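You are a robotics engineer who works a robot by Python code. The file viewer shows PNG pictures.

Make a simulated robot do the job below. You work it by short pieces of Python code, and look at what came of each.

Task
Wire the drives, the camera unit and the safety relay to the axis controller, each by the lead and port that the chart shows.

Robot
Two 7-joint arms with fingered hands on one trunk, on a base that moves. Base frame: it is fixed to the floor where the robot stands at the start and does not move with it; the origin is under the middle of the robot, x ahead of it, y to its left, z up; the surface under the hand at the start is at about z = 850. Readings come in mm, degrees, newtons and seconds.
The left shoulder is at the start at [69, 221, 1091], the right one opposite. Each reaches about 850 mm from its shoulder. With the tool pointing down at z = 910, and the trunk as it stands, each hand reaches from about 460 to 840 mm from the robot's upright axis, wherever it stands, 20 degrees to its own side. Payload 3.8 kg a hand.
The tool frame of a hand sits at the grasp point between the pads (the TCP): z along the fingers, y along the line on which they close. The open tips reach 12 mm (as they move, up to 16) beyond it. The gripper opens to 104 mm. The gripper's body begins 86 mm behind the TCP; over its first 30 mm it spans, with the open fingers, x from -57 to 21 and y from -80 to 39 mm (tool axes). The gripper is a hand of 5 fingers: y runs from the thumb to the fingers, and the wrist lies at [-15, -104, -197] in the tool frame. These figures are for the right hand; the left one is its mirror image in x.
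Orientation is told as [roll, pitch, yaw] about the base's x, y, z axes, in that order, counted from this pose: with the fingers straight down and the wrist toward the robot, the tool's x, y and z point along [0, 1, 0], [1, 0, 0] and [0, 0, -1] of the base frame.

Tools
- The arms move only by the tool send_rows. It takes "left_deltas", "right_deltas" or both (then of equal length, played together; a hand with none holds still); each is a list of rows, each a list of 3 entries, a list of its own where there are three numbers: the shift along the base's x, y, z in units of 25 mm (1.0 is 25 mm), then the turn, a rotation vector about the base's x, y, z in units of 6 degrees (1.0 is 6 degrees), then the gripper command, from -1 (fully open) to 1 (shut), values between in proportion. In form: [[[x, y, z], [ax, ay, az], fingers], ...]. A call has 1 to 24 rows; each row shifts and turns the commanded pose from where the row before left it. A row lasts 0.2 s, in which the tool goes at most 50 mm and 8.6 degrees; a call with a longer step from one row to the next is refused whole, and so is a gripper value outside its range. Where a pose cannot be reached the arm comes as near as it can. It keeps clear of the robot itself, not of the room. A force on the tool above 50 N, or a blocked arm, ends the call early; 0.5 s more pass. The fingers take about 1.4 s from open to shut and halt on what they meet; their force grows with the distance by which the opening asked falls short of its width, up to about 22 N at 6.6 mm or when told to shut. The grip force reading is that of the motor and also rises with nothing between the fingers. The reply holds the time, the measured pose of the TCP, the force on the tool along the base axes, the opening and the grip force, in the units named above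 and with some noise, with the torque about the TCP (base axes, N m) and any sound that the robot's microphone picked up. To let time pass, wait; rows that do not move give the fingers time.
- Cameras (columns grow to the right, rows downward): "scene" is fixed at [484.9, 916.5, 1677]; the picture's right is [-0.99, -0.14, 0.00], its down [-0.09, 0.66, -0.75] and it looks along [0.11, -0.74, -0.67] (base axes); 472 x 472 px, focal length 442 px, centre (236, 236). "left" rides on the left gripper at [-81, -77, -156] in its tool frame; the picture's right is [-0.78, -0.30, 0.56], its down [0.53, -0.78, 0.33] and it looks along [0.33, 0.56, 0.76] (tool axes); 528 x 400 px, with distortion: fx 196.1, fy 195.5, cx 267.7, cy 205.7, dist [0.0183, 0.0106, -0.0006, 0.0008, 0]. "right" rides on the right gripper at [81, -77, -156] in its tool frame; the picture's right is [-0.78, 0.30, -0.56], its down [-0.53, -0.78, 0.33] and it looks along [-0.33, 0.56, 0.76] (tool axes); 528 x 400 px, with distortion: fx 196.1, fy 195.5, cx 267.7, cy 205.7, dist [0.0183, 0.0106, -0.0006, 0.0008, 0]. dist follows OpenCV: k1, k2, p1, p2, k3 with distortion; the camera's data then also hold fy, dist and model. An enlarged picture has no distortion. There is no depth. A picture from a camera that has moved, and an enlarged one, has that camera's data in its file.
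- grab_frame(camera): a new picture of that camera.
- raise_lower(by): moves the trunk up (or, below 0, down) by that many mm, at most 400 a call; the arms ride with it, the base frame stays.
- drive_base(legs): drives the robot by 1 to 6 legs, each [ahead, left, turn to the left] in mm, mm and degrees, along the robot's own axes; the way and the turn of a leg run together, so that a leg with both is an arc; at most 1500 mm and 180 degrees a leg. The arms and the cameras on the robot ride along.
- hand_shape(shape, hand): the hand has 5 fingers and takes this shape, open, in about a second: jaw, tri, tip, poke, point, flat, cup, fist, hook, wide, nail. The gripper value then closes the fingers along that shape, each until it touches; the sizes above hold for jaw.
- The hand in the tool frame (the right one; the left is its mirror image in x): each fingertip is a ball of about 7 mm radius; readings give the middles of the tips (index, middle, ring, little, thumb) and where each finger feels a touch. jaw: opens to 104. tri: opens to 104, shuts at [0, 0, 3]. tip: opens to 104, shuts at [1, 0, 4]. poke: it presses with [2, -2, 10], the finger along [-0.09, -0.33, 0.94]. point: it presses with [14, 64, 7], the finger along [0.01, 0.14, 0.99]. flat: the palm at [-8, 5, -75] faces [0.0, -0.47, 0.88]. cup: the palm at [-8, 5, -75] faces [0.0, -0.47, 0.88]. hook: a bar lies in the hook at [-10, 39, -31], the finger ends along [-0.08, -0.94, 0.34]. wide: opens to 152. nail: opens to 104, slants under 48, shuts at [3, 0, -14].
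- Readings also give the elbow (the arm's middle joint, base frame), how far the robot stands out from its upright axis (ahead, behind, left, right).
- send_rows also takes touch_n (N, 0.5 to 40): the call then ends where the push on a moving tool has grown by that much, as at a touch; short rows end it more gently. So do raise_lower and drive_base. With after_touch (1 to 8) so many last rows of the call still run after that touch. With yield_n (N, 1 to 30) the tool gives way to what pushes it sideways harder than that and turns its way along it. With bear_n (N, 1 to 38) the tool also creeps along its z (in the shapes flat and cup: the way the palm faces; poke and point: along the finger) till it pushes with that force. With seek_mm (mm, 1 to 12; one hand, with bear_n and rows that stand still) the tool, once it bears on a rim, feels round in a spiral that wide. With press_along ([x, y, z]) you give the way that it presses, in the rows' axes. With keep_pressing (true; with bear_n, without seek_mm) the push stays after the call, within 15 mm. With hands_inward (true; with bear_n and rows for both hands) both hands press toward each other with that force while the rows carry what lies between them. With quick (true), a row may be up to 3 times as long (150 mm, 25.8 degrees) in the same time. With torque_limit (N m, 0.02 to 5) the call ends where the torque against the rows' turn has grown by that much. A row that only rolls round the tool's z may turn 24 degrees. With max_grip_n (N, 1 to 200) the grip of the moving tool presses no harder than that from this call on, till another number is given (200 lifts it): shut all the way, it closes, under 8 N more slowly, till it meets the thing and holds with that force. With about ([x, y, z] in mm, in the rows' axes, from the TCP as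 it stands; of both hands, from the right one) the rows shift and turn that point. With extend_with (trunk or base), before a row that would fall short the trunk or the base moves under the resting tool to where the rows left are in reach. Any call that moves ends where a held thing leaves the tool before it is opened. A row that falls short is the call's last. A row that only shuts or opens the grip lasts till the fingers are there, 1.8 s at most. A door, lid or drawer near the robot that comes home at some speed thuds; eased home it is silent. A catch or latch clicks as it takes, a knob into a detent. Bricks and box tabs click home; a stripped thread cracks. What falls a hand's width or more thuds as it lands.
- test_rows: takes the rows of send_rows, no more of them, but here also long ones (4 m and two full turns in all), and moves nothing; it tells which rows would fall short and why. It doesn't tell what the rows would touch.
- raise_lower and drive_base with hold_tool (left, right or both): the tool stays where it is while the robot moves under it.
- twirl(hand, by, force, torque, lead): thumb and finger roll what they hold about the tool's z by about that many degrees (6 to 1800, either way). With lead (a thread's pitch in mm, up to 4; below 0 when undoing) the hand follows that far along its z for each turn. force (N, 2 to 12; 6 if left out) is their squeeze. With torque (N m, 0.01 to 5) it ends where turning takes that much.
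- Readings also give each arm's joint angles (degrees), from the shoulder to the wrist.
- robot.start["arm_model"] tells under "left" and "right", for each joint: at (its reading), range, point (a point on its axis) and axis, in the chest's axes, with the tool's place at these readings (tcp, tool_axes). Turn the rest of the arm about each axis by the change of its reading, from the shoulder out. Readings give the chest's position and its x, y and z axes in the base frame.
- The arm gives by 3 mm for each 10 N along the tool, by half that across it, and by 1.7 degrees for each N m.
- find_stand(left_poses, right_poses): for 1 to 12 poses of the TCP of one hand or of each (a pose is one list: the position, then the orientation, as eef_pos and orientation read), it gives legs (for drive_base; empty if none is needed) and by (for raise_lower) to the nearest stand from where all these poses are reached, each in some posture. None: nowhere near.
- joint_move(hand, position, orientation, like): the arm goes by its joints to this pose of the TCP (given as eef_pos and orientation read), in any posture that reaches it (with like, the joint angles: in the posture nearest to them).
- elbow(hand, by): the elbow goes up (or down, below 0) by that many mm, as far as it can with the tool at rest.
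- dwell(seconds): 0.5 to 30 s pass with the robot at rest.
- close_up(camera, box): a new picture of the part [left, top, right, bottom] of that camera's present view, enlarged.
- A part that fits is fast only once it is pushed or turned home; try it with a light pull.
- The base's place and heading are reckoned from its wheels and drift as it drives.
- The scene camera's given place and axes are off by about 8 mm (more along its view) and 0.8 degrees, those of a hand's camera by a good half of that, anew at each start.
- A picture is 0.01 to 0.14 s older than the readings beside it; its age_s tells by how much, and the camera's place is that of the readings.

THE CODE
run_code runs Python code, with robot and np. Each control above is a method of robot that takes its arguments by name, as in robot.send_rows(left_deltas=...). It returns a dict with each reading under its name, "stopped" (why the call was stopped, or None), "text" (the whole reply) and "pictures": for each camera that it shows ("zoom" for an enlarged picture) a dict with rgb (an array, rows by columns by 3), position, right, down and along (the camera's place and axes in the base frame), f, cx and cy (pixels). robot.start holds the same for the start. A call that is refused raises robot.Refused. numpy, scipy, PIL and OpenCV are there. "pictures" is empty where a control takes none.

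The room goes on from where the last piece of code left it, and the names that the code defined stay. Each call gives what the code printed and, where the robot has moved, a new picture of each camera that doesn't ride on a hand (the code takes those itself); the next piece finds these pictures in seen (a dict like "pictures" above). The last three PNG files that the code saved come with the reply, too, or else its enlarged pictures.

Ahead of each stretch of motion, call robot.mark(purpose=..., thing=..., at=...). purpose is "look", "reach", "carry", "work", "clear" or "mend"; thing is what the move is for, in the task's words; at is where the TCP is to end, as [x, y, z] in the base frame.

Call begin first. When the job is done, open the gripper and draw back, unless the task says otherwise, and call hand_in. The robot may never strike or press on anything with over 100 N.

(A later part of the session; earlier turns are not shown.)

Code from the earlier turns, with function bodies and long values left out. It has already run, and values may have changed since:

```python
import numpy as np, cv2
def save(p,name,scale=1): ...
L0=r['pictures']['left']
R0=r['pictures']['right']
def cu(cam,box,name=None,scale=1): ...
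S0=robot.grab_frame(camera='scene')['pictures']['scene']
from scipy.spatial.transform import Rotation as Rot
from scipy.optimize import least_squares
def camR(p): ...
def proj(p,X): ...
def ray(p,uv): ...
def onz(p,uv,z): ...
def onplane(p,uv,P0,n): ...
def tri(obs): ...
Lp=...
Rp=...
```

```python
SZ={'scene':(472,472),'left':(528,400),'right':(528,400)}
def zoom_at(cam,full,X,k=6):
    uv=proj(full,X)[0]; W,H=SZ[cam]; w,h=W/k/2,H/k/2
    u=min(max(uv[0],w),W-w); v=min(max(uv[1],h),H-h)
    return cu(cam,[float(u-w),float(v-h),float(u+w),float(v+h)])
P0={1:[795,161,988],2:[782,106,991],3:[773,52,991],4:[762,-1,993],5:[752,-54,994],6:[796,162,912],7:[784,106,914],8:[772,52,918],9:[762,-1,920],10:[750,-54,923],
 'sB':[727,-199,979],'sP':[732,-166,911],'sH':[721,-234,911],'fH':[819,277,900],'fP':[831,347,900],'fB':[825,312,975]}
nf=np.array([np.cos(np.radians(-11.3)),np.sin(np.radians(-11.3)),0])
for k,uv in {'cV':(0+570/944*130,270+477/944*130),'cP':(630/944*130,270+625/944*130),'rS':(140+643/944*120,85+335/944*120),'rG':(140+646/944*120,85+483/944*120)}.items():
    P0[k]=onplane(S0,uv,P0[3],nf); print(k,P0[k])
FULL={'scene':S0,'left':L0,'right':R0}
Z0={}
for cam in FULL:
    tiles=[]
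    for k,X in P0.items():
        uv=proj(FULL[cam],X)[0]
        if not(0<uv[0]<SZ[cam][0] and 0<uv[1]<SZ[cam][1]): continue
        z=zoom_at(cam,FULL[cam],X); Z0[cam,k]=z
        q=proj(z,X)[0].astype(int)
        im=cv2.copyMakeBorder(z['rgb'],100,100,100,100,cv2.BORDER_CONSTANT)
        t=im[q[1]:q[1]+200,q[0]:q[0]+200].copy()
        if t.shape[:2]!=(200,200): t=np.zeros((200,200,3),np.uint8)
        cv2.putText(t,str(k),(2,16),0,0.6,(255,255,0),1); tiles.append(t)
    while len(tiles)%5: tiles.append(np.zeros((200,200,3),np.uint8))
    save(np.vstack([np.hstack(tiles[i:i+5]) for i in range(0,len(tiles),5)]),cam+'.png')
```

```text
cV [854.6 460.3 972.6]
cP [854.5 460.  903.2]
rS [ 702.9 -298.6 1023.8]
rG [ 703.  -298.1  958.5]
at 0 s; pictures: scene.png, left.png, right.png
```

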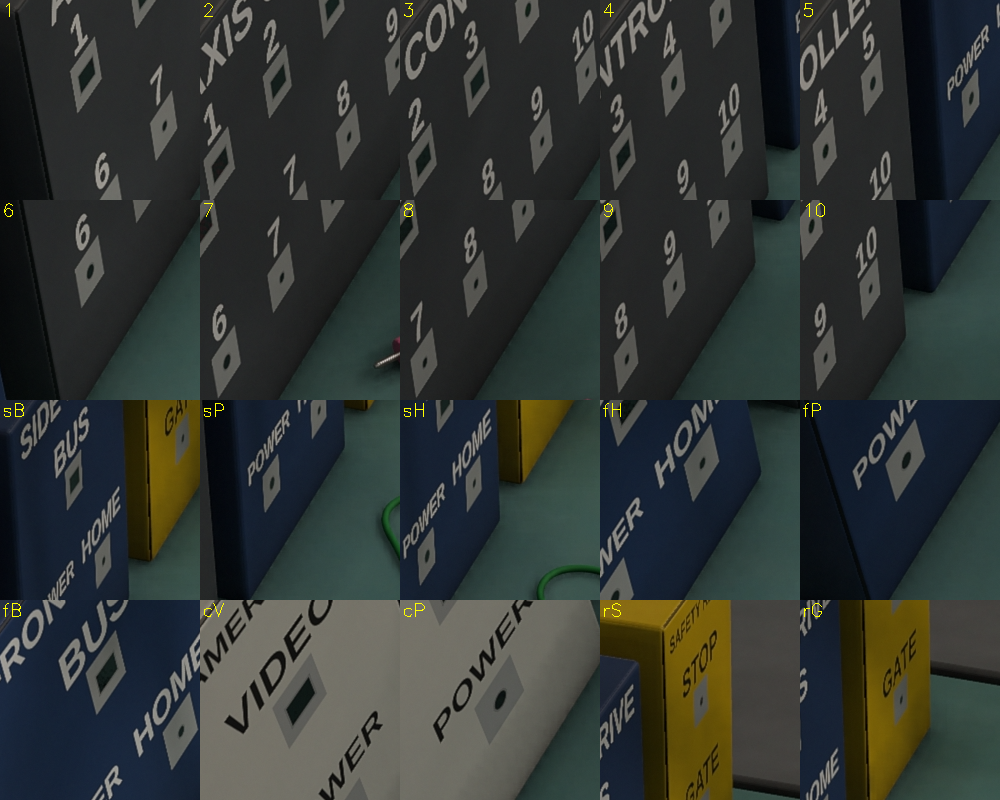

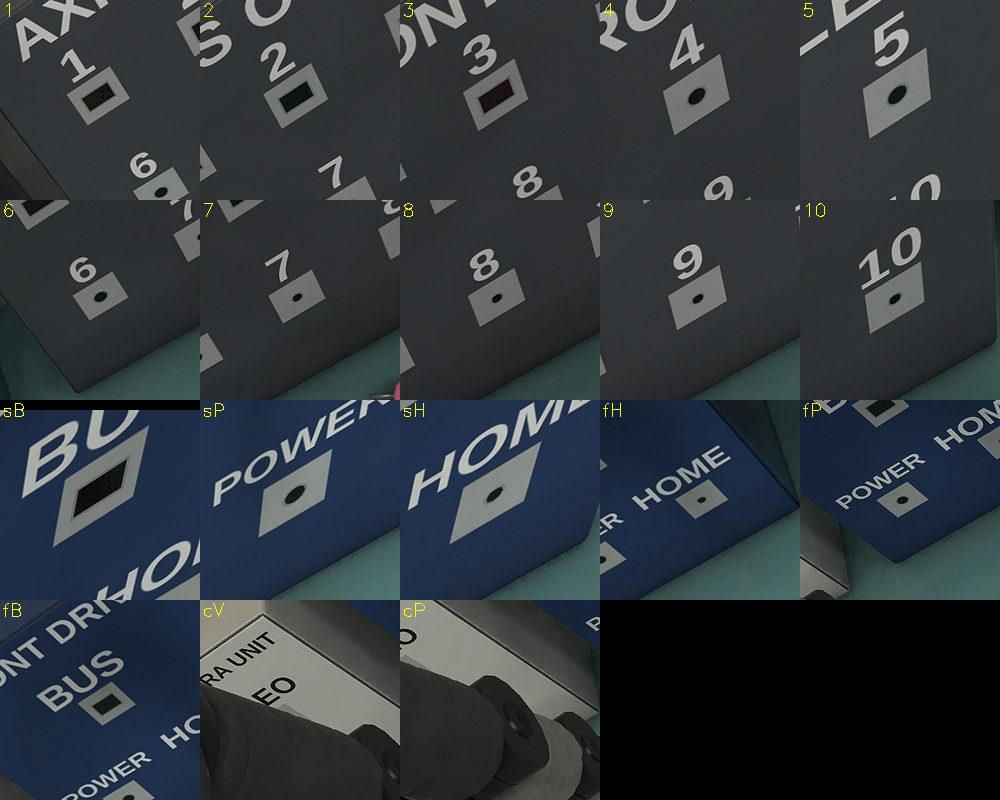

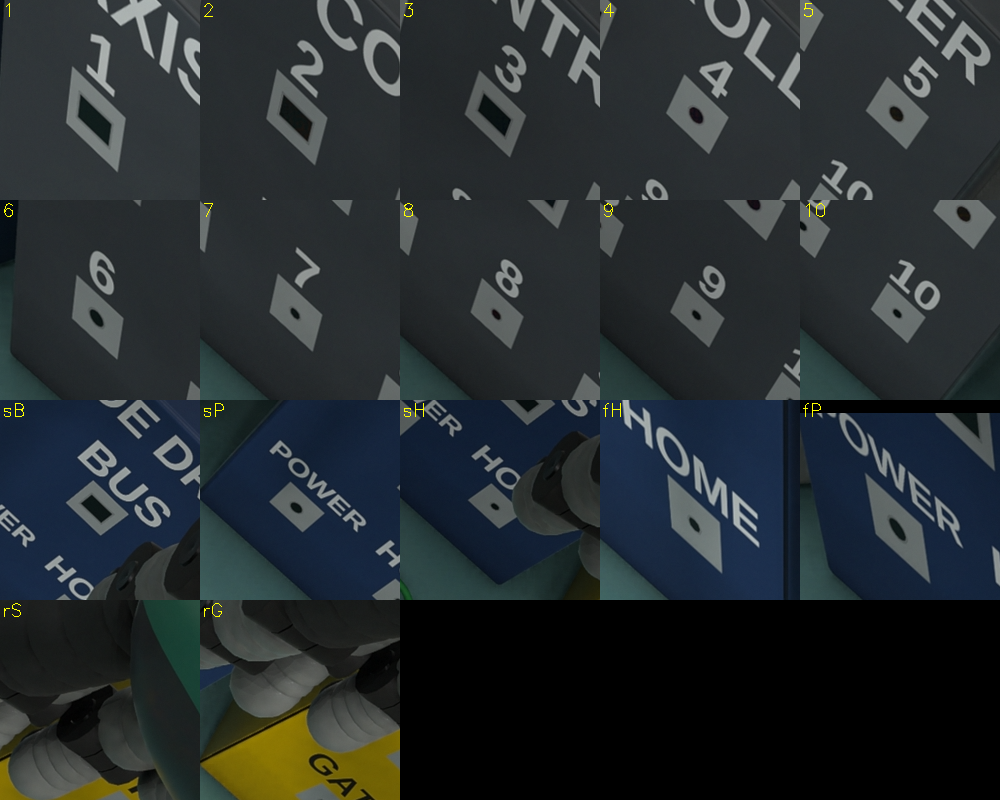

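```python
from scipy import ndimage as ndi
def find_hole(z,q,R=45,dbg=False):
    g=cv2.GaussianBlur(z['rgb'].astype(np.float32).mean(2),(0,0),0.7)
    H,W=g.shape; x0,y0=max(0,int(q[0]-R)),max(0,int(q[1]-R)); x1,y1=min(W,int(q[0]+R)),min(H,int(q[1]+R))
    s=g[y0:y1,x0:x1]
    if s.size<100: return None
    # fill holes by grey reconstruction
    seed=np.full_like(s,s.max()); seed[0,:]=s[0,:]; seed[-1,:]=s[-1,:]; seed[:,0]=s[:,0]; seed[:,-1]=s[:,-1]
    for i in range(400):
        n=np.maximum(cv2.erode(seed,np.ones((3,3),np.uint8)),s)
        if np.array_equal(n,seed): break
        seed=n
    d=seed-s
    lab,nl=ndi.label(d>8); best=None
    for i in range(1,nl+1):
        m=lab==i; dm=d[m].max()
        if dm<15: continue
        w=np.clip((d/dm-0.3)/0.4,0,1)*m
        c=np.array(ndi.center_of_mass(w))[::-1]+[x0,y0]
        dist=np.linalg.norm(c-q)
        if best is None or dist<best[0]: best=(dist,c,w.sum(),dm)
    return best
guess={('scene',1):(87,78),('scene',2):(77,79),('scene',3):(77,83),('scene',4):(74,83),('scene',5):(72,83),('scene',6):(90,72),('scene',7):(81,78),('scene',8):(76,84),('scene',9):(74,86),('scene',10):(70,89),
('scene','sB'):(73,79),('scene','sP'):(72,83),('scene','sH'):(73,83),('scene','fH'):(102,63),('scene','fP'):(106,61),('scene','fB'):(107,75),('scene','cV'):(100,103),('scene','cP'):(100,101),('scene','rS'):(101,101),('scene','rG'):(101,100),
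('left','fB'):(106,104),('right','fH'):(94,124),('right','fP'):(97,128)}
OBS=[]
for (cam,k),z in Z0.items():
    if (cam,k) in [('left','cV'),('left','cP'),('right','rS'),('right','rG'),('right','fB')]: continue
    q=proj(z,P0[k])[0].astype(int)+np.array(guess.get((cam,k),(97,98) if cam=='left' else (96,113)))-100
    b=find_hole(z,q)
    print(cam,k,None if b is None else (round(b[0],1),b[1],round(b[2]),round(b[3])), z['f'],z['cx'],z['cy'])
    if b is not None and b[0]<7: OBS.append((cam,k,z,b[1]))
```

```text
scene 1 (np.float64(3.4), array([222.3, 210.7]), 292, 79) 2647.7 740.7 266.9
scene 2 (np.float64(2.2), array([212.8, 217.1]), 267, 67) 2647.7 672.9 356.5
scene 3 (np.float64(1.1), array([212.9, 216.9]), 241, 63) 2647.7 618.9 433.9
scene 4 (np.float64(0.4), array([209.6, 218.8]), 59, 70) 2647.7 565.0 508.3
scene 5 (np.float64(0.4), array([208.4, 218.9]), 53, 67) 2647.7 516.4 576.4
scene 6 (np.float64(1.0), array([224.9, 206.1]), 70, 78) 2647.7 720.3 127.4
scene 7 (np.float64(0.9), array([217.5, 212.2]), 29, 67) 2647.7 657.9 217.7
scene 8 (np.float64(0.7), array([211.6, 218.4]), 27, 62) 2647.7 600.9 302.6
scene 9 (np.float64(0.9), array([210.5, 220.3]), 26, 62) 2647.7 551.8 378.1
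scene 10 (np.float64(0.7), array([205.2, 223.3]), 22, 62) 2647.7 501.4 450.4
scene sB (np.float64(1.2), array([209. , 215.7]), 143, 60) 2647.7 400.6 711.9
scene sP (np.float64(0.5), array([207.6, 218.8]), 37, 58) 2647.7 417.1 561.4
scene sH (np.float64(0.9), array([208.9, 217.8]), 17, 56) 2647.7 371.2 633.3
scene fH (np.float64(0.2), array([237. , 198.8]), 39, 60) 2647.7 856.4 -93.6
scene fP (np.float64(1.2), array([240.9, 194.8]), 103, 69) 2651.1 948.8 -233.6
scene fB (np.float64(2.6), array([242.3, 207.5]), 369, 71) 2647.7 936.2 -26.4
scene cV (np.float64(2.1), array([236.2, 235.9]), 586, 77) 2651.1 1181.8 -362.7
scene cP (np.float64(1.6), array([235.9, 235.4]), 138, 75) 2647.7 1131.1 -484.0
scene rS (np.float64(0.1), array([236. , 235.9]), 16, 42) 2647.7 321.5 886.1
scene rG (np.float64(0.8), array([235.9, 235.2]), 15, 36) 2647.7 319.1 773.4
left 1 (np.float64(1.9), array([262.1, 194.4]), 457, 110) 1181.6 62.4 688.1
left 2 (np.float64(1.8), array([259.8, 194.7]), 530, 103) 1185.9 -51.2 762.3
left 3 (np.float64(2.7), array([260.7, 193.7]), 603, 93) 1187.4 -171.9 841.3
left 4 (np.float64(2.3), array([261.3, 192.9]), 199, 103) 1191.7 -306.0 929.6
left 5 (np.float64(3.6), array([262.8, 191.4]), 235, 109) 1194.6 -453.2 1026.2
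left 6 (np.float64(3.5), array([264.2, 194.4]), 97, 100) 1177.2 3.0 591.2
left 7 (np.float64(1.0), array([260.9, 195. ]), 52, 98) 1178.7 -102.4 653.0
left 8 (np.float64(0.5), array([260.5, 195.9]), 60, 97) 1180.1 -213.4 720.8
left 9 (np.float64(0.6), array([262.5, 196.3]), 68, 106) 1181.6 -332.0 793.5
left 10 (np.float64(2.5), array([260.6, 196.5]), 79, 105) 1185.9 -467.0 874.4
left sB (np.float64(10.2), array([259.5,  78.2]), 1180, 114) 1205.0 -946.9 1194.6
left sP (np.float64(4.6), array([262.4, 192.2]), 209, 112) 1194.6 -786.2 1043.8
left sH (np.float64(4.7), array([309.1, 195.3]), 128, 114) 1205.0 -974.9 1188.6
left fH (np.float64(4.5), array([265.2, 197.5]), 35, 89) 1177.2 184.1 471.7
left fP (np.float64(5.3), array([265. , 198.8]), 64, 95) 1172.9 284.9 412.2
left fB (np.float64(0.5), array([269.5, 201.9]), 309, 80) 1177.2 311.3 510.4
right 1 (np.float64(7.1), array([256.1, 216.8]), 780, 101) 1205.0 955.9 1101.5
right 2 (np.float64(5.0), array([258.3, 214.9]), 698, 88) 1194.6 826.4 970.7
right 3 (np.float64(2.6), array([256.9, 212.6]), 637, 80) 1188.8 704.2 850.7
right 4 (np.float64(2.0), array([258.8, 213. ]), 163, 93) 1184.5 593.5 741.4
right 5 (np.float64(0.5), array([258.9, 211.5]), 151, 93) 1180.6 487.7 637.3
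right 6 (np.float64(4.7), array([258.1, 215.7]), 148, 90) 1188.8 969.0 925.4
right 7 (np.float64(1.4), array([256.6, 211.2]), 64, 88) 1184.5 854.2 815.9
right 8 (np.float64(1.2), array([257.8, 212.2]), 59, 86) 1180.1 748.0 717.9
right 9 (np.float64(1.8), array([259. , 212.8]), 55, 83) 1180.1 649.3 626.2
right 10 (np.float64(0.8), array([259.8, 211.1]), 51, 96) 1175.8 553.7 535.4
right sB (np.float64(4.7), array([260. , 207.3]), 400, 94) 1174.4 248.0 366.3
right sP (np.float64(5.7), array([258.9, 206.3]), 86, 86) 1172.9 378.0 350.9
right sH (np.float64(6.9), array([258.5, 205.2]), 36, 80) 1170.1 274.7 255.3
right fH (np.float64(0.3), array([253.9, 221.3]), 81, 86) 1205.0 1229.5 1153.5
right fP (np.float64(0.9), array([264. , 115.9]), 190, 81) 1206.5 1409.0 1203.5
at 0 s; pictures: none, as the robot has not moved
```

```python
for key in [('right',1),('left','sB')]:
    z=Z0[key]; OBS.append((key[0],key[1],z,np.array([256.1,216.8]) if key[0]=='right' else np.array([259.5,78.2])))
CAL={c:np.zeros(6) for c in SZ}   # rot (deg, cam axes), shift (mm, cam axes)
def corr(p,cam,cal=None):
    c=CAL[cam] if cal is None else cal
    R=camR(p); q=dict(p)
    R2=Rot.from_rotvec(np.radians(c[:3])).as_matrix()@R
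    q['position']=p['position']+R.T@c[3:]; q['right'],q['down'],q['along']=R2
    return q
def model(m):
    # controller: x,y,yaw,pitch,zup,zlo ; front drive: x,y,yaw,half,zup,zlo ; side: x,y,yaw,half,zup,zlo ; cam: x,y,zup,zlo ; relay x,y,zup,zlo
    P={}; 
    def t(yaw): return np.array([-np.sin(np.radians(yaw)),np.cos(np.radians(yaw)),0])
    for i in range(5):
        P[1+i]=np.array([m[0],m[1],m[4]])+t(m[2])*m[3]*(2-i); P[6+i]=np.array([m[0],m[1],m[5]])+t(m[2])*m[3]*(2-i)
    for s,o in (('f',6),('s',12)):
        P[s+'B']=np.array([m[o],m[o+1],m[o+4]]); P[s+'P']=np.array([m[o],m[o+1],m[o+5]])+t(m[o+2])*m[o+3]; P[s+'H']=np.array([m[o],m[o+1],m[o+5]])-t(m[o+2])*m[o+3]
    P['cV']=np.array([m[18],m[19],m[20]]);P['cP']=np.array([m[18],m[19],m[21]])
    P['rS']=np.array([m[22],m[23],m[24]]);P['rG']=np.array([m[22],m[23],m[25]])
    return P
m0=np.array([773,52,-11,55,991,918, 825,312,-11,35,975,905, 727,-199,-11,35,979,910, 855,460,975,905, 690,-340,980,910.])
def resid(x):
    cal={'left':x[:6],'right':x[6:12],'scene':x[12:18]}; m=x[18:]; P=model(m); r=[]
    for cam,k,z,uv in OBS: r+=list((proj(corr(z,cam,cal[cam]),P[k])[0]-uv-0.5)/1.0)
    r+=list(x[:3]/0.3)+list(x[3:6]/3)+list(x[6:9]/0.3)+list(x[9:12]/3)+list(x[12:15]/0.6)+list(x[15:18]/6)
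    r+=[(m[8]-m[2])/2,(m[14]-m[2])/2,(m[21]-m[11])/5,(m[25]-m[17])/5]
    return np.array(r)
s=least_squares(resid,np.r_[np.zeros(18),m0]); x=s.x
np.set_printoptions(precision=2)
print('rms',np.sqrt(np.mean(s.fun[:2*len(OBS)]**2))); print(x[:6],x[6:12],x[12:18]); print(x[18:24],x[24:30],x[30:36],x[36:40],x[40:44])
sd=np.sqrt(np.diag(np.linalg.inv(s.jac.T@s.jac))); print(sd)
CAL={'left':x[:6].copy(),'right':x[6:12].copy(),'scene':x[12:18].copy()}; M=x[18:].copy(); PORT=model(M)
for k in PORT: print(k,PORT[k], round((PORT[k]-PORT[3])@np.array([np.cos(np.radians(M[2])),np.sin(np.radians(M[2])),0]),1))
print([(o[0],o[1],s.fun[2*i:2*i+2].round(1)) for i,o in enumerate(OBS) if np.abs(s.fun[2*i:2*i+2]).max()>1.2])
```

```text
rms 0.1287351326407538
[ 0.06 -0.12 -0.16  0.69 -0.14  4.86] [-0.39  0.03 -0.2   1.97  0.47 -2.92] [ 0.63 -0.23  0.08  4.86 -2.72 -2.25]
[773.31  53.33  -9.42  54.58 989.59 915.11] [815.49 307.95  -9.41  34.71 974.67 905.18] [ 730.91 -200.93   -9.4    34.69  975.06  905.58] [842.35 469.38 974.48 905.18] [ 704.18 -362.74  974.88  905.58]
[0.19 0.13 0.17 2.18 2.27 2.11 0.2  0.15 0.15 2.39 2.4  2.2  0.14 0.17 0.18 3.95 3.71 5.42 3.55 2.55 0.21 0.37 3.68 4.15 3.73 2.72 0.37 0.28 3.79 4.22 3.69
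 3.58 0.42 0.31 3.99 4.44 4.58 4.37 5.96 6.54 4.12 9.45 6.14 6.68]
1 [791.17 161.02 989.59] -0.0
6 [791.17 161.02 915.11] -0.0
2 [782.24 107.17 989.59] 0.0
7 [782.24 107.17 915.11] 0.0
3 [773.31  53.33 989.59] 0.0
8 [773.31  53.33 915.11] 0.0
4 [764.38  -0.51 989.59] -0.0
9 [764.38  -0.51 915.11] -0.0
5 [755.45 -54.36 989.59] 0.0
10 [755.45 -54.36 915.11] 0.0
fB [815.49 307.95 974.67] -0.0
fP [821.17 342.2  905.18] -0.1
fH [809.82 273.71 905.18] -0.0
sB [ 730.91 -200.93  975.06] -0.2
sP [ 736.58 -166.7   905.58] -0.2
sH [ 725.25 -235.15  905.58] -0.2
cV [842.35 469.38 974.48] 0.0
cP [842.35 469.38 905.18] 0.0
rS [ 704.18 -362.74  974.88] -0.1
rG [ 704.18 -362.74  905.58] -0.1
[]
at 0 s; pictures: none, as the robot has not moved
```

```python
VZ={1:(110,990),2:(55,990),3:(0,990),4:(-55,990),5:(-110,990),6:(110,915),7:(55,915),8:(0,915),9:(-55,915),10:(-110,915),
'fB':(260,975),'fP':(295,905),'fH':(225,905),'sB':(-260,975),'sP':(-225,905),'sH':(-295,905),'cV':(425,975),'cP':(425,905),'rS':(-425,975),'rG':(-425,905)}
def model2(m):
    a=np.radians(m[2]); t=np.array([-np.sin(a),np.cos(a),0])
    return {k:np.array([m[0],m[1],z+m[3]])+t*v for k,(v,z) in VZ.items()}
def resid(x):
    cal={'left':x[:6],'right':x[6:12],'scene':x[12:18]}; P=model2(x[18:]); r=[]
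    for cam,k,z,uv in OBS: r+=list((proj(corr(z,cam,cal[cam]),P[k])[0]-uv-0.5)/0.5)
    r+=list(x[:3]/0.3)+list(x[3:6]/3)+list(x[6:9]/0.3)+list(x[9:12]/3)+list(x[12:15]/0.6)+list(x[15:18]/6)+[x[21]/3]
    return np.array(r)
s=least_squares(resid,np.r_[np.zeros(18),773,53,-9.4,0]); x=s.x
print('rms',0.5*np.sqrt(np.mean(s.fun[:2*len(OBS)]**2))); print(x[:6],x[6:12],x[12:18],x[18:]); print(np.sqrt(np.diag(np.linalg.inv(s.jac.T@s.jac))))
CAL={'left':x[:6].copy(),'right':x[6:12].copy(),'scene':x[12:18].copy()}; M=x[18:].copy(); PORT=model2(M)
def bench(M_=None):
    m=M if M_ is None else M_; a=np.radians(m[2])
    return np.array([m[0],m[1],0.]),np.array([[np.cos(a),-np.sin(a),0],[np.sin(a),np.cos(a),0],[0,0,1]])
def B2W(p): o,R=bench(); return o+np.array(p,float)@R.T
def W2B(p): o,R=bench(); return (np.array(p,float)-o)@R
def ortho(views,urng,vrng,z=856,res=1.0,grid=50):
    # picture: up = +u (toward the boxes), left = +v
    us=np.arange(urng[1],urng[0],-res); vs=np.arange(vrng[1],vrng[0],-res)
    V,U=np.meshgrid(vs,us); X=B2W(np.c_[U.ravel(),V.ravel(),np.full(U.size,z)])
    out=np.zeros(U.shape+(3,),np.uint8); best=np.full(U.shape,-1.0)
    for p in views:
        uv=proj(p,X).reshape(U.shape+(2,)).astype(np.float32)-0.5; H,W=p['rgb'].shape[:2]
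        m=np.minimum(np.minimum(uv[...,0],W-1-uv[...,0]),np.minimum(uv[...,1],H-1-uv[...,1]))
        m[((X-p['position'])@p['along']).reshape(U.shape)<=0]=-1
        im=cv2.remap(p['rgb'],uv[...,0],uv[...,1],cv2.INTER_CUBIC); k=(m>best)&(m>=0); out[k]=im[k]; best[k]=m[k]
    out=np.clip((out/255.)**0.7*255*1.1,0,255).astype(np.uint8)
    if grid:
        for u in np.arange(np.ceil(urng[0]/grid)*grid,urng[1],grid):
            r_=int(round((urng[1]-u)/res)); cv2.putText(out,'%d'%u,(0,r_+4),0,0.4,(255,255,255),1)
            for v in np.arange(np.ceil(vrng[0]/grid)*grid,vrng[1],grid):
                c_=int(round((vrng[1]-v)/res)); cv2.drawMarker(out,(c_,r_),(255,255,255),cv2.MARKER_CROSS,4,1)
        for v in np.arange(np.ceil(vrng[0]/grid)*grid,vrng[1],grid):
            c_=int(round((vrng[1]-v)/res)); cv2.putText(out,'%d'%v,(c_-12,12),0,0.4,(255,255,255),1)
    return out
def scene_tiles(urng,vrng,z=856,k=3):
    Sc=corr(S0,'scene'); uv=proj(Sc,B2W([[u,v,z] for u in urng for v in vrng]))
    lo=np.clip(uv.min(0)-2,0,472); hi=np.clip(uv.max(0)+2,0,472); w=472/k; T=[]
    nx=int(np.ceil(max(1,(hi[0]-lo[0]-4)/(w-4)))); ny=int(np.ceil(max(1,(hi[1]-lo[1]-4)/(w-4))))
    for i in range(nx):
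        for j in range(ny):
            x0=min(lo[0]+i*(w-4),472-w); y0=min(lo[1]+j*(w-4),472-w)
            T.append(corr(cu('scene',[float(x0),float(y0),float(x0+w),float(y0+w)]),'scene'))
    return T
T=scene_tiles((-520,60),(-620,620),k=4); print(len(T))
save(ortho(T,(-520,60),(-620,620),res=0.8),'top.png')
print(W2B([0,0,0]))
```

```text
rms 0.09606524571016617
[ 0.03 -0.14 -0.16 -0.2  -0.48  4.54] [-0.47 -0.05 -0.22  3.35  1.56 -2.88] [ 0.68 -0.17  0.11  3.91 -2.67 -8.88] [776.86  52.46  -9.38  -2.32]
[0.13 0.08 0.14 1.96 2.07 1.84 0.13 0.09 0.14 1.98 2.11 1.87 0.04 0.14 0.13 3.2  2.08 2.   2.09 2.37 0.18 1.7 ]
12
[-757.92 -178.4     0.  ]
at 0 s; pictures: top.png
```

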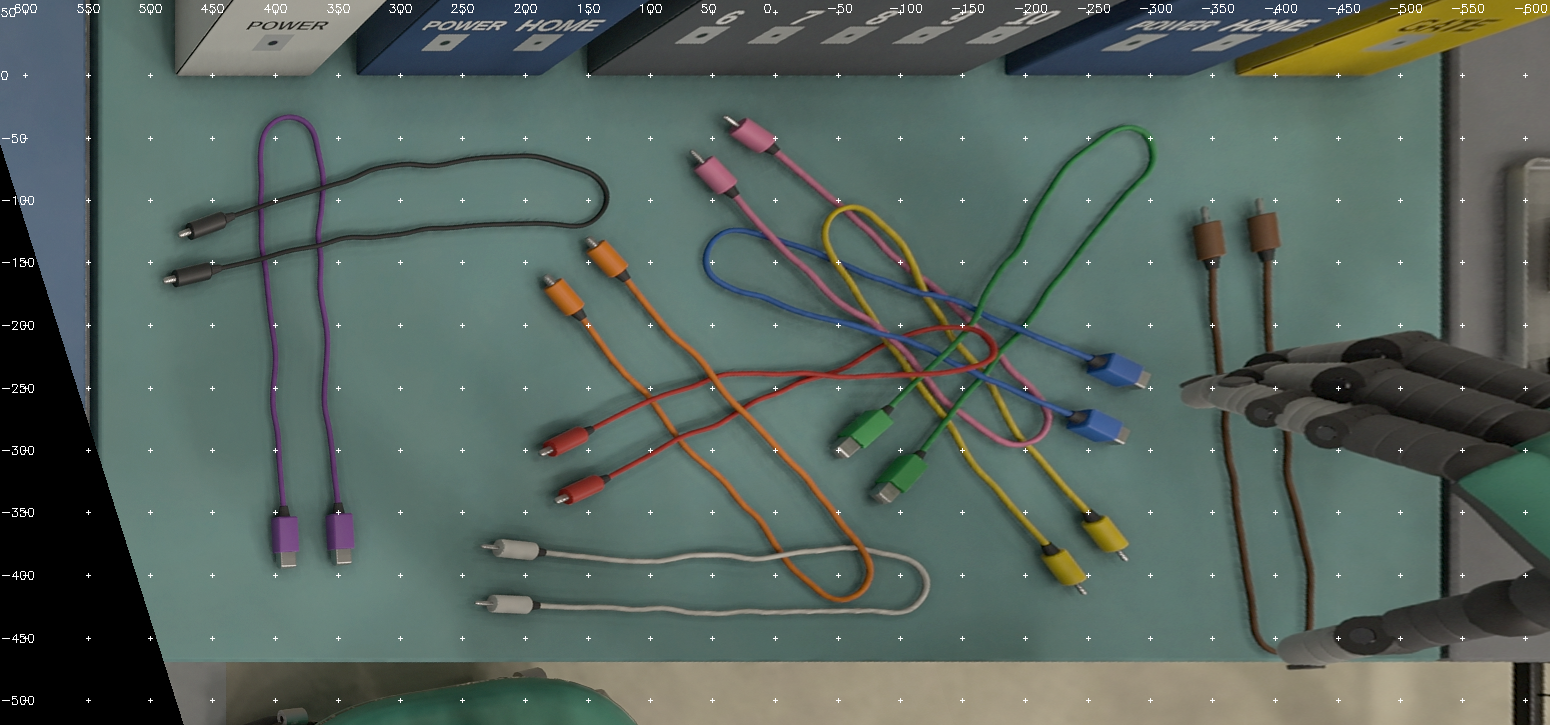

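```python
a=cu('scene',[265,0,445,190],'a.png',2)
b=cu('scene',[300,270,472,472],'b.png',2)
c=cu('left',[340,240,528,400],'c.png',2)
Sc=corr(S0,'scene'); o,Rb=bench()
def sp(box,px):  # pixel in a 944 zoom of a square box
    w=max(box[2]-box[0],box[3]-box[1]); cx=(box[0]+box[2])/2; cy=(box[1]+box[3])/2
    return (cx-w/2+px[0]/944*w, cy-w/2+px[1]/944*w)
for nm,uv in [('camTL',sp([0,270,130,400],(375,488))),('camTR',sp([0,270,130,400],(618,155))),('camBL',sp([0,270,130,400],(558,880))),('camBR',sp([0,270,130,400],(760,567))),('sideTL',sp([150,85,250,205],(418,474))),('sideTR',sp([150,85,250,205],(560,283))),('ctlTR',sp([150,85,250,205],(377,503))),('relTR',sp([150,85,250,205],(682,123))),('relBL',sp([150,85,250,205],(604,641)))]:
    print(nm,W2B(onplane(Sc,uv,o,Rb[:,0])))
print('back',W2B(onz(Sc,sp([0,270,130,400],(66,402)),1022)))
```

```text
camTL [  -0.    479.2  1042.53]
camTR [  -0.    372.2  1043.76]
camBL [ -0.   480.19 859.02]
camBR [  0.   372.53 855.19]
sideTL [   0.   -182.24 1044.52]
sideTR [  -0.   -329.7  1044.31]
ctlTR [  -0.   -145.6  1053.93]
relTR [  -0.   -477.92 1042.34]
relBL [  -0.   -366.13  859.17]
back [ 102.71  470.06 1022.  ]
at 0 s; pictures: a.png, b.png, c.png
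```

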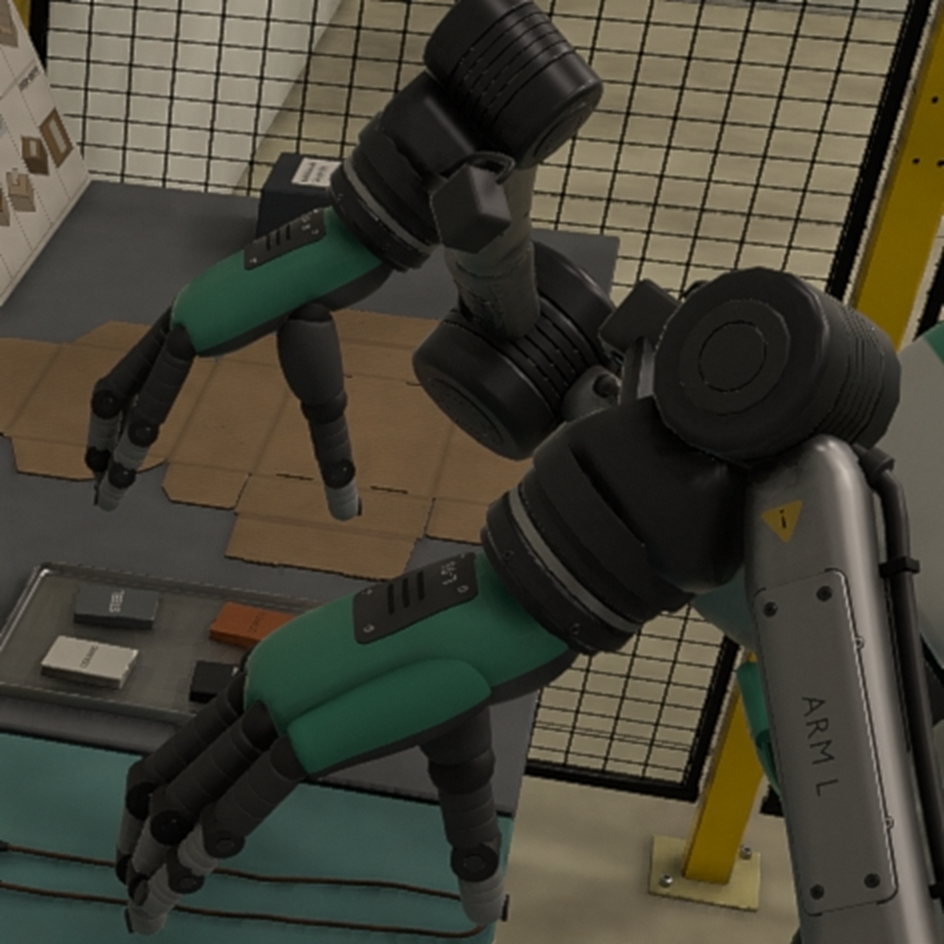

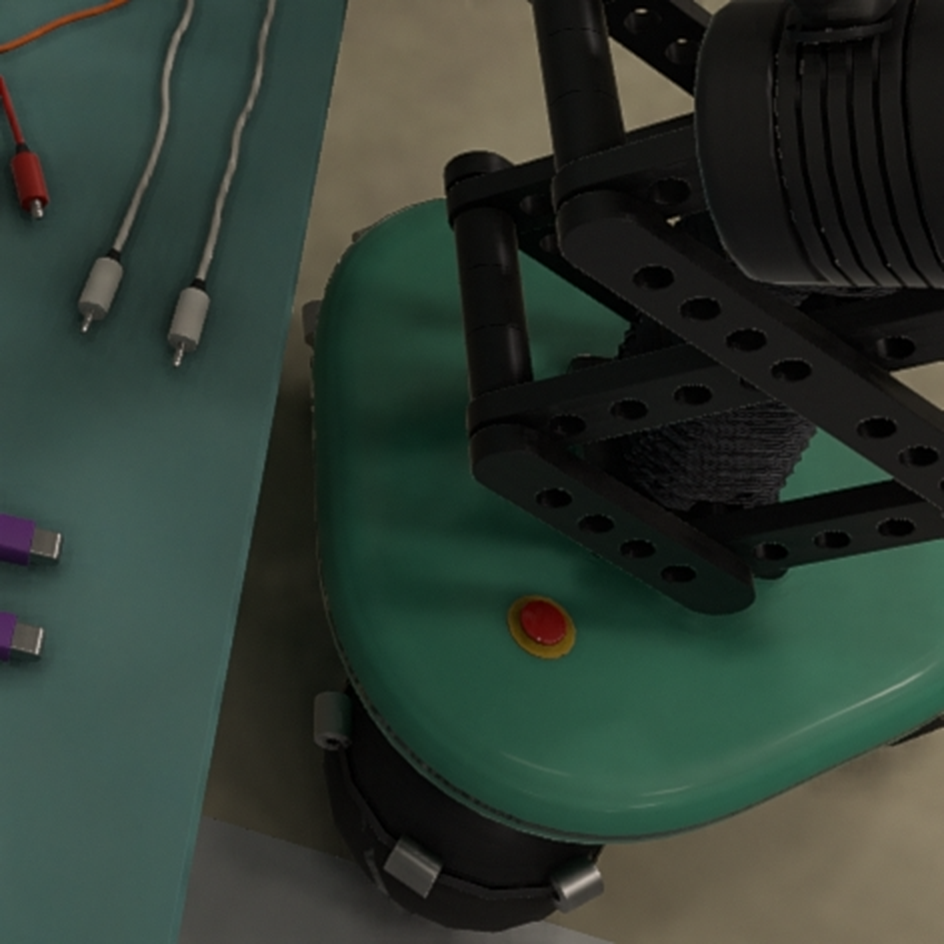

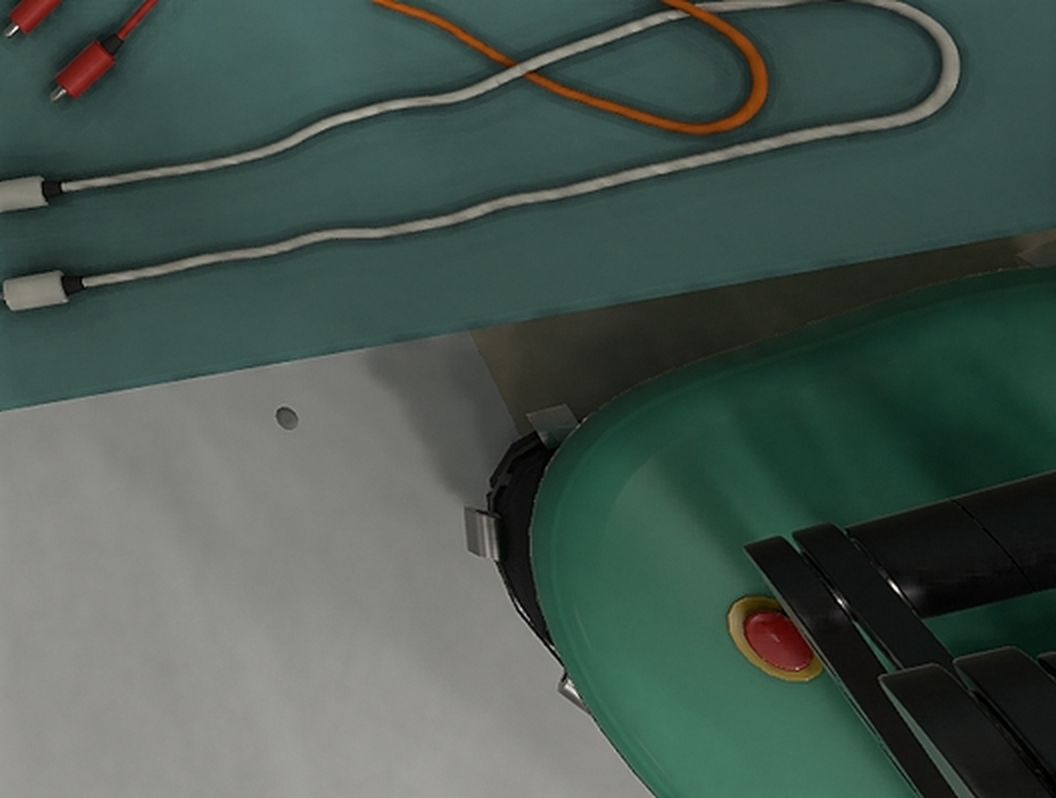

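```python
AM=robot.start['arm_model']
ST=robot.start
def skew_rot(a,th):
    a=np.asarray(a,float); a=a/np.linalg.norm(a); K=np.array([[0,-a[2],a[1]],[a[2],0,-a[0]],[-a[1],a[0],0]])
    return np.eye(3)+np.sin(th)*K+(1-np.cos(th))*K@K
def fk(h,q,full=False):
    m=AM[h]; R=np.eye(3); t=np.zeros(3); axs=[];pts=[]
    for i in range(7):
        a=np.array(m['axis'][i]); p=np.array(m['point'][i]); axs.append(R@a); pts.append(R@p+t)
        Ri=skew_rot(a,np.radians(q[i]-m['at'][i])); t=t+R@(p-Ri@p); R=R@Ri
    P=R@np.array(m['tcp'])+t; T=R@np.array(m['tool_axes']).T
    return (P,T,np.array(axs),np.array(pts)) if full else (P,T)
R0T=np.array([[0,1,0],[1,0,0],[0,0,-1.]]).T
def ori2R(o): return Rot.from_euler('xyz',o,degrees=True).as_matrix()@R0T
def R2ori(R): return Rot.from_matrix(R@R0T.T).as_euler('xyz',degrees=True)
def plugR(h,phi,t,roll=0):
    d=np.array([np.cos(np.radians(phi)),np.sin(np.radians(phi)),0]); Z=np.array([0,0,1.]); t=np.radians(t)
    z=-np.cos(t)*Z+np.sin(t)*d; x=(np.cos(t)*d+np.sin(t)*Z)*(1 if h=='right' else -1)
    R=np.c_[x,np.cross(z,x),z]
    return skew_rot(d,np.radians(roll))@R
CH0=np.array(ST['chest position']); CA0=np.array(ST['chest axes']).T
for h in AM:
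    P,T,ax,pt=fk(h,ST[h+'_joint angles'],True); print(h,CH0+CA0@P,R2ori(CA0@T)); print((CH0+pt@CA0.T))
LIM={h:np.array(AM[h]['range']) for h in AM}
def ik(h,P,R,q0,it=60,wn=0.3):
    q=np.array(q0,float); lo,hi=LIM[h][:,0],LIM[h][:,1]; mid=(lo+hi)/2; hr=(hi-lo)/2
    for k in range(it):
        p,T,ax,pt=fk(h,q,True)
        e=np.r_[(P-p)/300,Rot.from_matrix(R@T.T).as_rotvec()]
        J=np.vstack([np.cross(ax,p-pt).T/300,ax.T])
        Jp=J.T@np.linalg.inv(J@J.T+1e-3*np.eye(6))
        s=(q-mid)/hr; g=-s**5*wn*(k<it-10)
        dq=Jp@e+(np.eye(7)-np.linalg.pinv(J)@J)@g
        dq*=min(1,0.4/(np.abs(dq).max()+1e-9))
        q=np.clip(q+np.degrees(dq),lo,hi)
        if np.linalg.norm(e)<1e-3 and np.abs(dq).max()<2e-3: break
    p,T=fk(h,q); return q,np.linalg.norm(P-p),np.degrees(np.linalg.norm(Rot.from_matrix(R@T.T).as_rotvec()))
import time
t0=time.time()
h='right'
for phi in [-30,-10,10,45,90,135,180,210]:
    row=[]
    for X in [(750,50,915),(750,-200,915),(720,-400,915),(600,100,860),(450,0,860),(450,-300,860)]:
        q,ep,er=ik(h,CA0.T@(np.array(X)-CH0),CA0.T@plugR(h,phi,30),[60,40,-40,70,60,-60,60])
        row.append(('OK ' if ep<1 and er<.5 else 'xx ')+str(q.round().astype(int).tolist()))
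    print(phi,*row,sep='\n    ')
print(time.time()-t0)
```

```text
left [ 419.83  253.62 1228.91] [-0.05  0.03  0.09]
[[  68.99  151.3  1090.41]
 [  68.99  220.4  1090.41]
 [ 109.64  295.68 1109.04]
 [ 216.43  459.12 1176.49]
 [ 259.39  412.36 1265.07]
 [ 315.45  268.66 1426.15]
 [ 348.62  268.66 1382.27]]
right [ 457.26 -142.69 1190.29] [-0.02 -0.04 -0.01]
[[  68.99 -152.8  1090.41]
 [  68.99 -221.8  1090.41]
 [ 132.06 -279.95 1108.19]
 [ 289.85 -397.57 1170.82]
 [ 325.95 -329.82 1248.4 ]
 [ 352.7  -157.6  1387.46]
 [ 385.78 -157.62 1343.53]]
-30
    xx [89, -15, -50, 25, -2, -115, 158]
    xx [91, -6, -46, 25, -3, -108, 142]
    OK [83, 11, -23, 36, -21, -100, 124]
    xx [92, -23, -46, 2, 1, -108, 170]
    xx [30, -23, -32, 85, -82, -115, 125]
    xx [79, 54, -77, 125, 48, -115, 172]
-10
    xx [96, -23, -55, 10, 4, -98, 143]
    OK [86, -1, -43, 37, -5, -100, 126]
    OK [73, 25, -32, 62, -3, -98, 112]
    xx [86, -23, -72, 32, 20, -115, 159]
    xx [22, -23, -41, 98, -75, -115, 113]
    xx [66, 62, -66, 134, 34, -115, 164]
10
    xx [98, -23, -62, 6, 12, -84, 128]
    OK [78, 13, -45, 62, 3, -95, 112]
    OK [74, 42, -45, 74, 20, -85, 106]
    OK [73, -20, -61, 56, -3, -113, 138]
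    OK [17, -23, -45, 111, -67, -113, 99]
    OK [26, 63, -27, 142, 17, -110, 134]
45
    OK [90, -4, -68, 47, 26, -74, 105]
    OK [76, 31, -50, 75, 29, -73, 87]
    OK [69, 51, -40, 74, 46, -63, 68]
    OK [68, 0, -64, 85, 6, -97, 115]
    OK [15, -8, -42, 129, -40, -101, 77]
    OK [50, 101, -56, 144, 33, -56, 125]
90
    OK [90, 4, -62, 43, 62, -53, 43]
    OK [80, 29, -42, 52, 70, -62, 18]
    OK [89, 36, -35, 24, 80, -71, -14]
    OK [70, 17, -62, 90, 37, -64, 74]
    OK [53, 43, -55, 133, 33, -73, 83]
    OK [54, 103, -59, 125, 104, -26, 23]
135
    xx [97, -9, -46, 6, 87, -72, -29]
    xx [91, 19, -39, 25, 84, -90, -35]
    xx [92, 35, -32, 25, 78, -105, -47]
    OK [77, 9, -57, 60, 84, -64, 1]
    OK [58, 42, -51, 112, 81, -64, 19]
    OK [29, 69, -13, 97, 113, -79, -25]
180
    xx [98, -7, -49, 10, 90, -95, -59]
    xx [100, 11, -48, 10, 85, -110, -73]
    xx [99, 33, -46, 25, 73, -115, -81]
    xx [95, -18, -52, 2, 92, -95, -60]
    OK [77, 26, -65, 81, 110, -86, -30]
    OK [82, 59, -73, 75, 125, -102, -61]
210
    xx [101, -10, -56, 9, 86, -112, -80]
    xx [104, 7, -60, 9, 81, -115, -97]
    xx [105, 21, -64, 10, 74, -115, -117]
    xx [89, -8, -59, 31, 94, -109, -65]
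    OK [89, 12, -79, 60, 120, -102, -58]
    OK [98, 48, -95, 69, 125, -113, -85]
2.033830165863037
at 0 s; pictures: none, as the robot has not moved
```

```python
Lc=corr(L0,'left'); Rc=corr(R0,'right'); FC={'scene':Sc,'left':Lc,'right':Rc}
def crop(z,X,R=100,k=2):
    q=proj(z,X)[0].round().astype(int)
    im=cv2.copyMakeBorder(z['rgb'],1000,1000,1000,1000,cv2.BORDER_CONSTANT)
    t=im[q[1]+1000-R:q[1]+1000+R,q[0]+1000-R:q[0]+1000+R]
    c=dict(z); c['rgb']=cv2.resize(t,None,fx=k,fy=k,interpolation=cv2.INTER_CUBIC); c['f']=z['f']*k
    c['cx']=(z['cx']-(q[0]-R))*k; c['cy']=(z['cy']-(q[1]-R))*k; c.pop('fy',None)
    return c
def bright(im,g=0.7): return np.clip((im/255.)**g*255*1.1,0,255).astype(np.uint8)
VW={}
for nm,b in [('green',(-322,-100,856)),('white',(-378,210,857)),('red',(-332,160,857))]:
    X=B2W(b); row=[]
    for cam in ['scene','left','right']:
        z=corr(zoom_at(cam,FC[cam],X),cam); c=crop(z,X,R=110,k=2); VW[nm,cam]=c; row.append(bright(c['rgb']))
    save(np.hstack(row),nm+'.png')
```

```text
at 0 s; pictures: green.png, white.png, red.png
```

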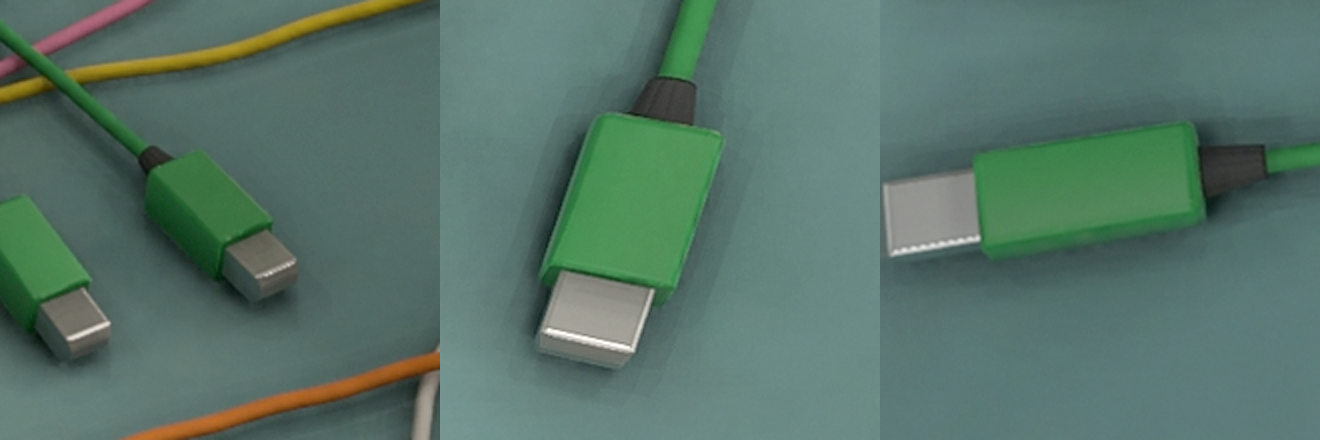

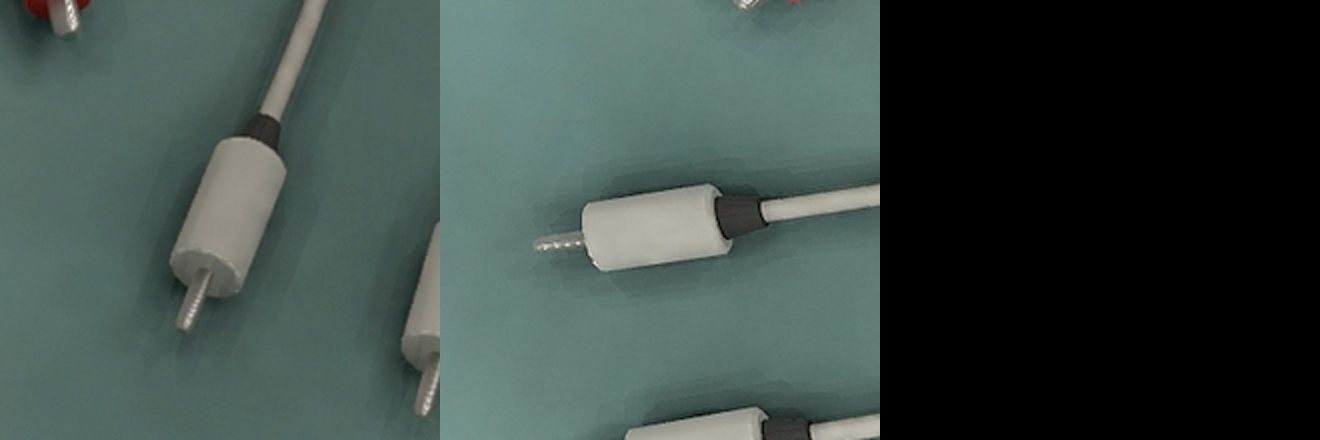

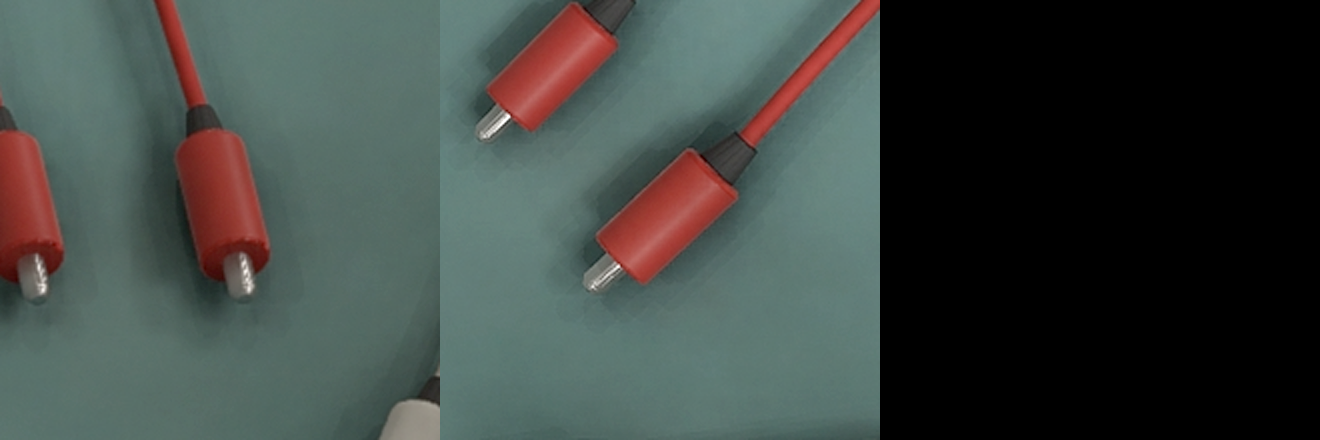

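```python
def T3(nm,**kw):
    X,res=tri([(VW[nm,c],np.array(uv,float)-[{'scene':0,'left':440,'right':880}[c],0]) for c,uv in kw.items()]); return W2B(X),res
for nm,kw in [('white',dict(scene=(184,331),left=(533,246))),('white',dict(scene=(204,272),left=(591,238))),('white',dict(scene=(268,120),left=(762,212))),
 ('red',dict(scene=(244,298),left=(589,288))),('red',dict(scene=(199,110),left=(748,143))),
 ('green',dict(scene=(297,261),left=(634,348),right=(885,184))),('green',dict(scene=(258,277),left=(540,332),right=(890,250))),
 ('green',dict(scene=(273,223),left=(673,287),right=(975,153))),('green',dict(scene=(223,245),left=(557,266),right=(983,243))),
 ('green',dict(scene=(202,150),left=(722,133),right=(1190,122))),('green',dict(scene=(151,171),left=(601,113),right=(1200,206))),('green',dict(scene=(220,283),left=(541,281))),('green',dict(scene=(146,154),left=(678,78),right=(1266,161))),
 ('green',dict(scene=(256,300),left=(537,349)))]:
    print(nm,*T3(nm,**kw))
for nm,b in [('white',(-378,210,857)),('red',(-332,160,857))]:
    for cam in ['scene','left']:
        c=VW[nm,cam]; print(nm,cam,'mm/px',((B2W(b)-c['position'])@c['along'])/c['f'])
```

```text
white [-376.87  238.    859.82] [0.22 0.22]
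white [-378.03  224.69  860.33] [0.17 0.17]
white [-382.06  187.6   860.64] [0.04 0.04]
red [-341.27  178.69  859.3 ] [0.1 0.1]
red [-322.36  136.8   859.86] [0.45 0.45]
green [-340.52  -79.86  869.03] [3.   4.19 5.72]
green [-336.55  -80.18  857.68] [2.25 4.31 5.44]
green [-332.85  -86.59  873.51] [3.69 5.87 7.71]
green [-327.6   -88.02  857.66] [3.07 5.04 6.88]
green [-312.68 -104.14  875.09] [3.56 5.41 7.33]
green [-306.36 -105.96  858.94] [2.96 5.75 7.24]
green [-325.48  -82.14  853.43] [0.65 0.65]
green [-301.89 -111.88  861.11] [0.36 0.56 0.47]
green [-335.74  -75.5   856.46] [0.25 0.25]
white scene mm/px 0.18740226343019958
white left mm/px 0.21282861626660288
red scene mm/px 0.1959692354850184
red left mm/px 0.21384203894669884
at 0 s; pictures: none, as the robot has not moved
```

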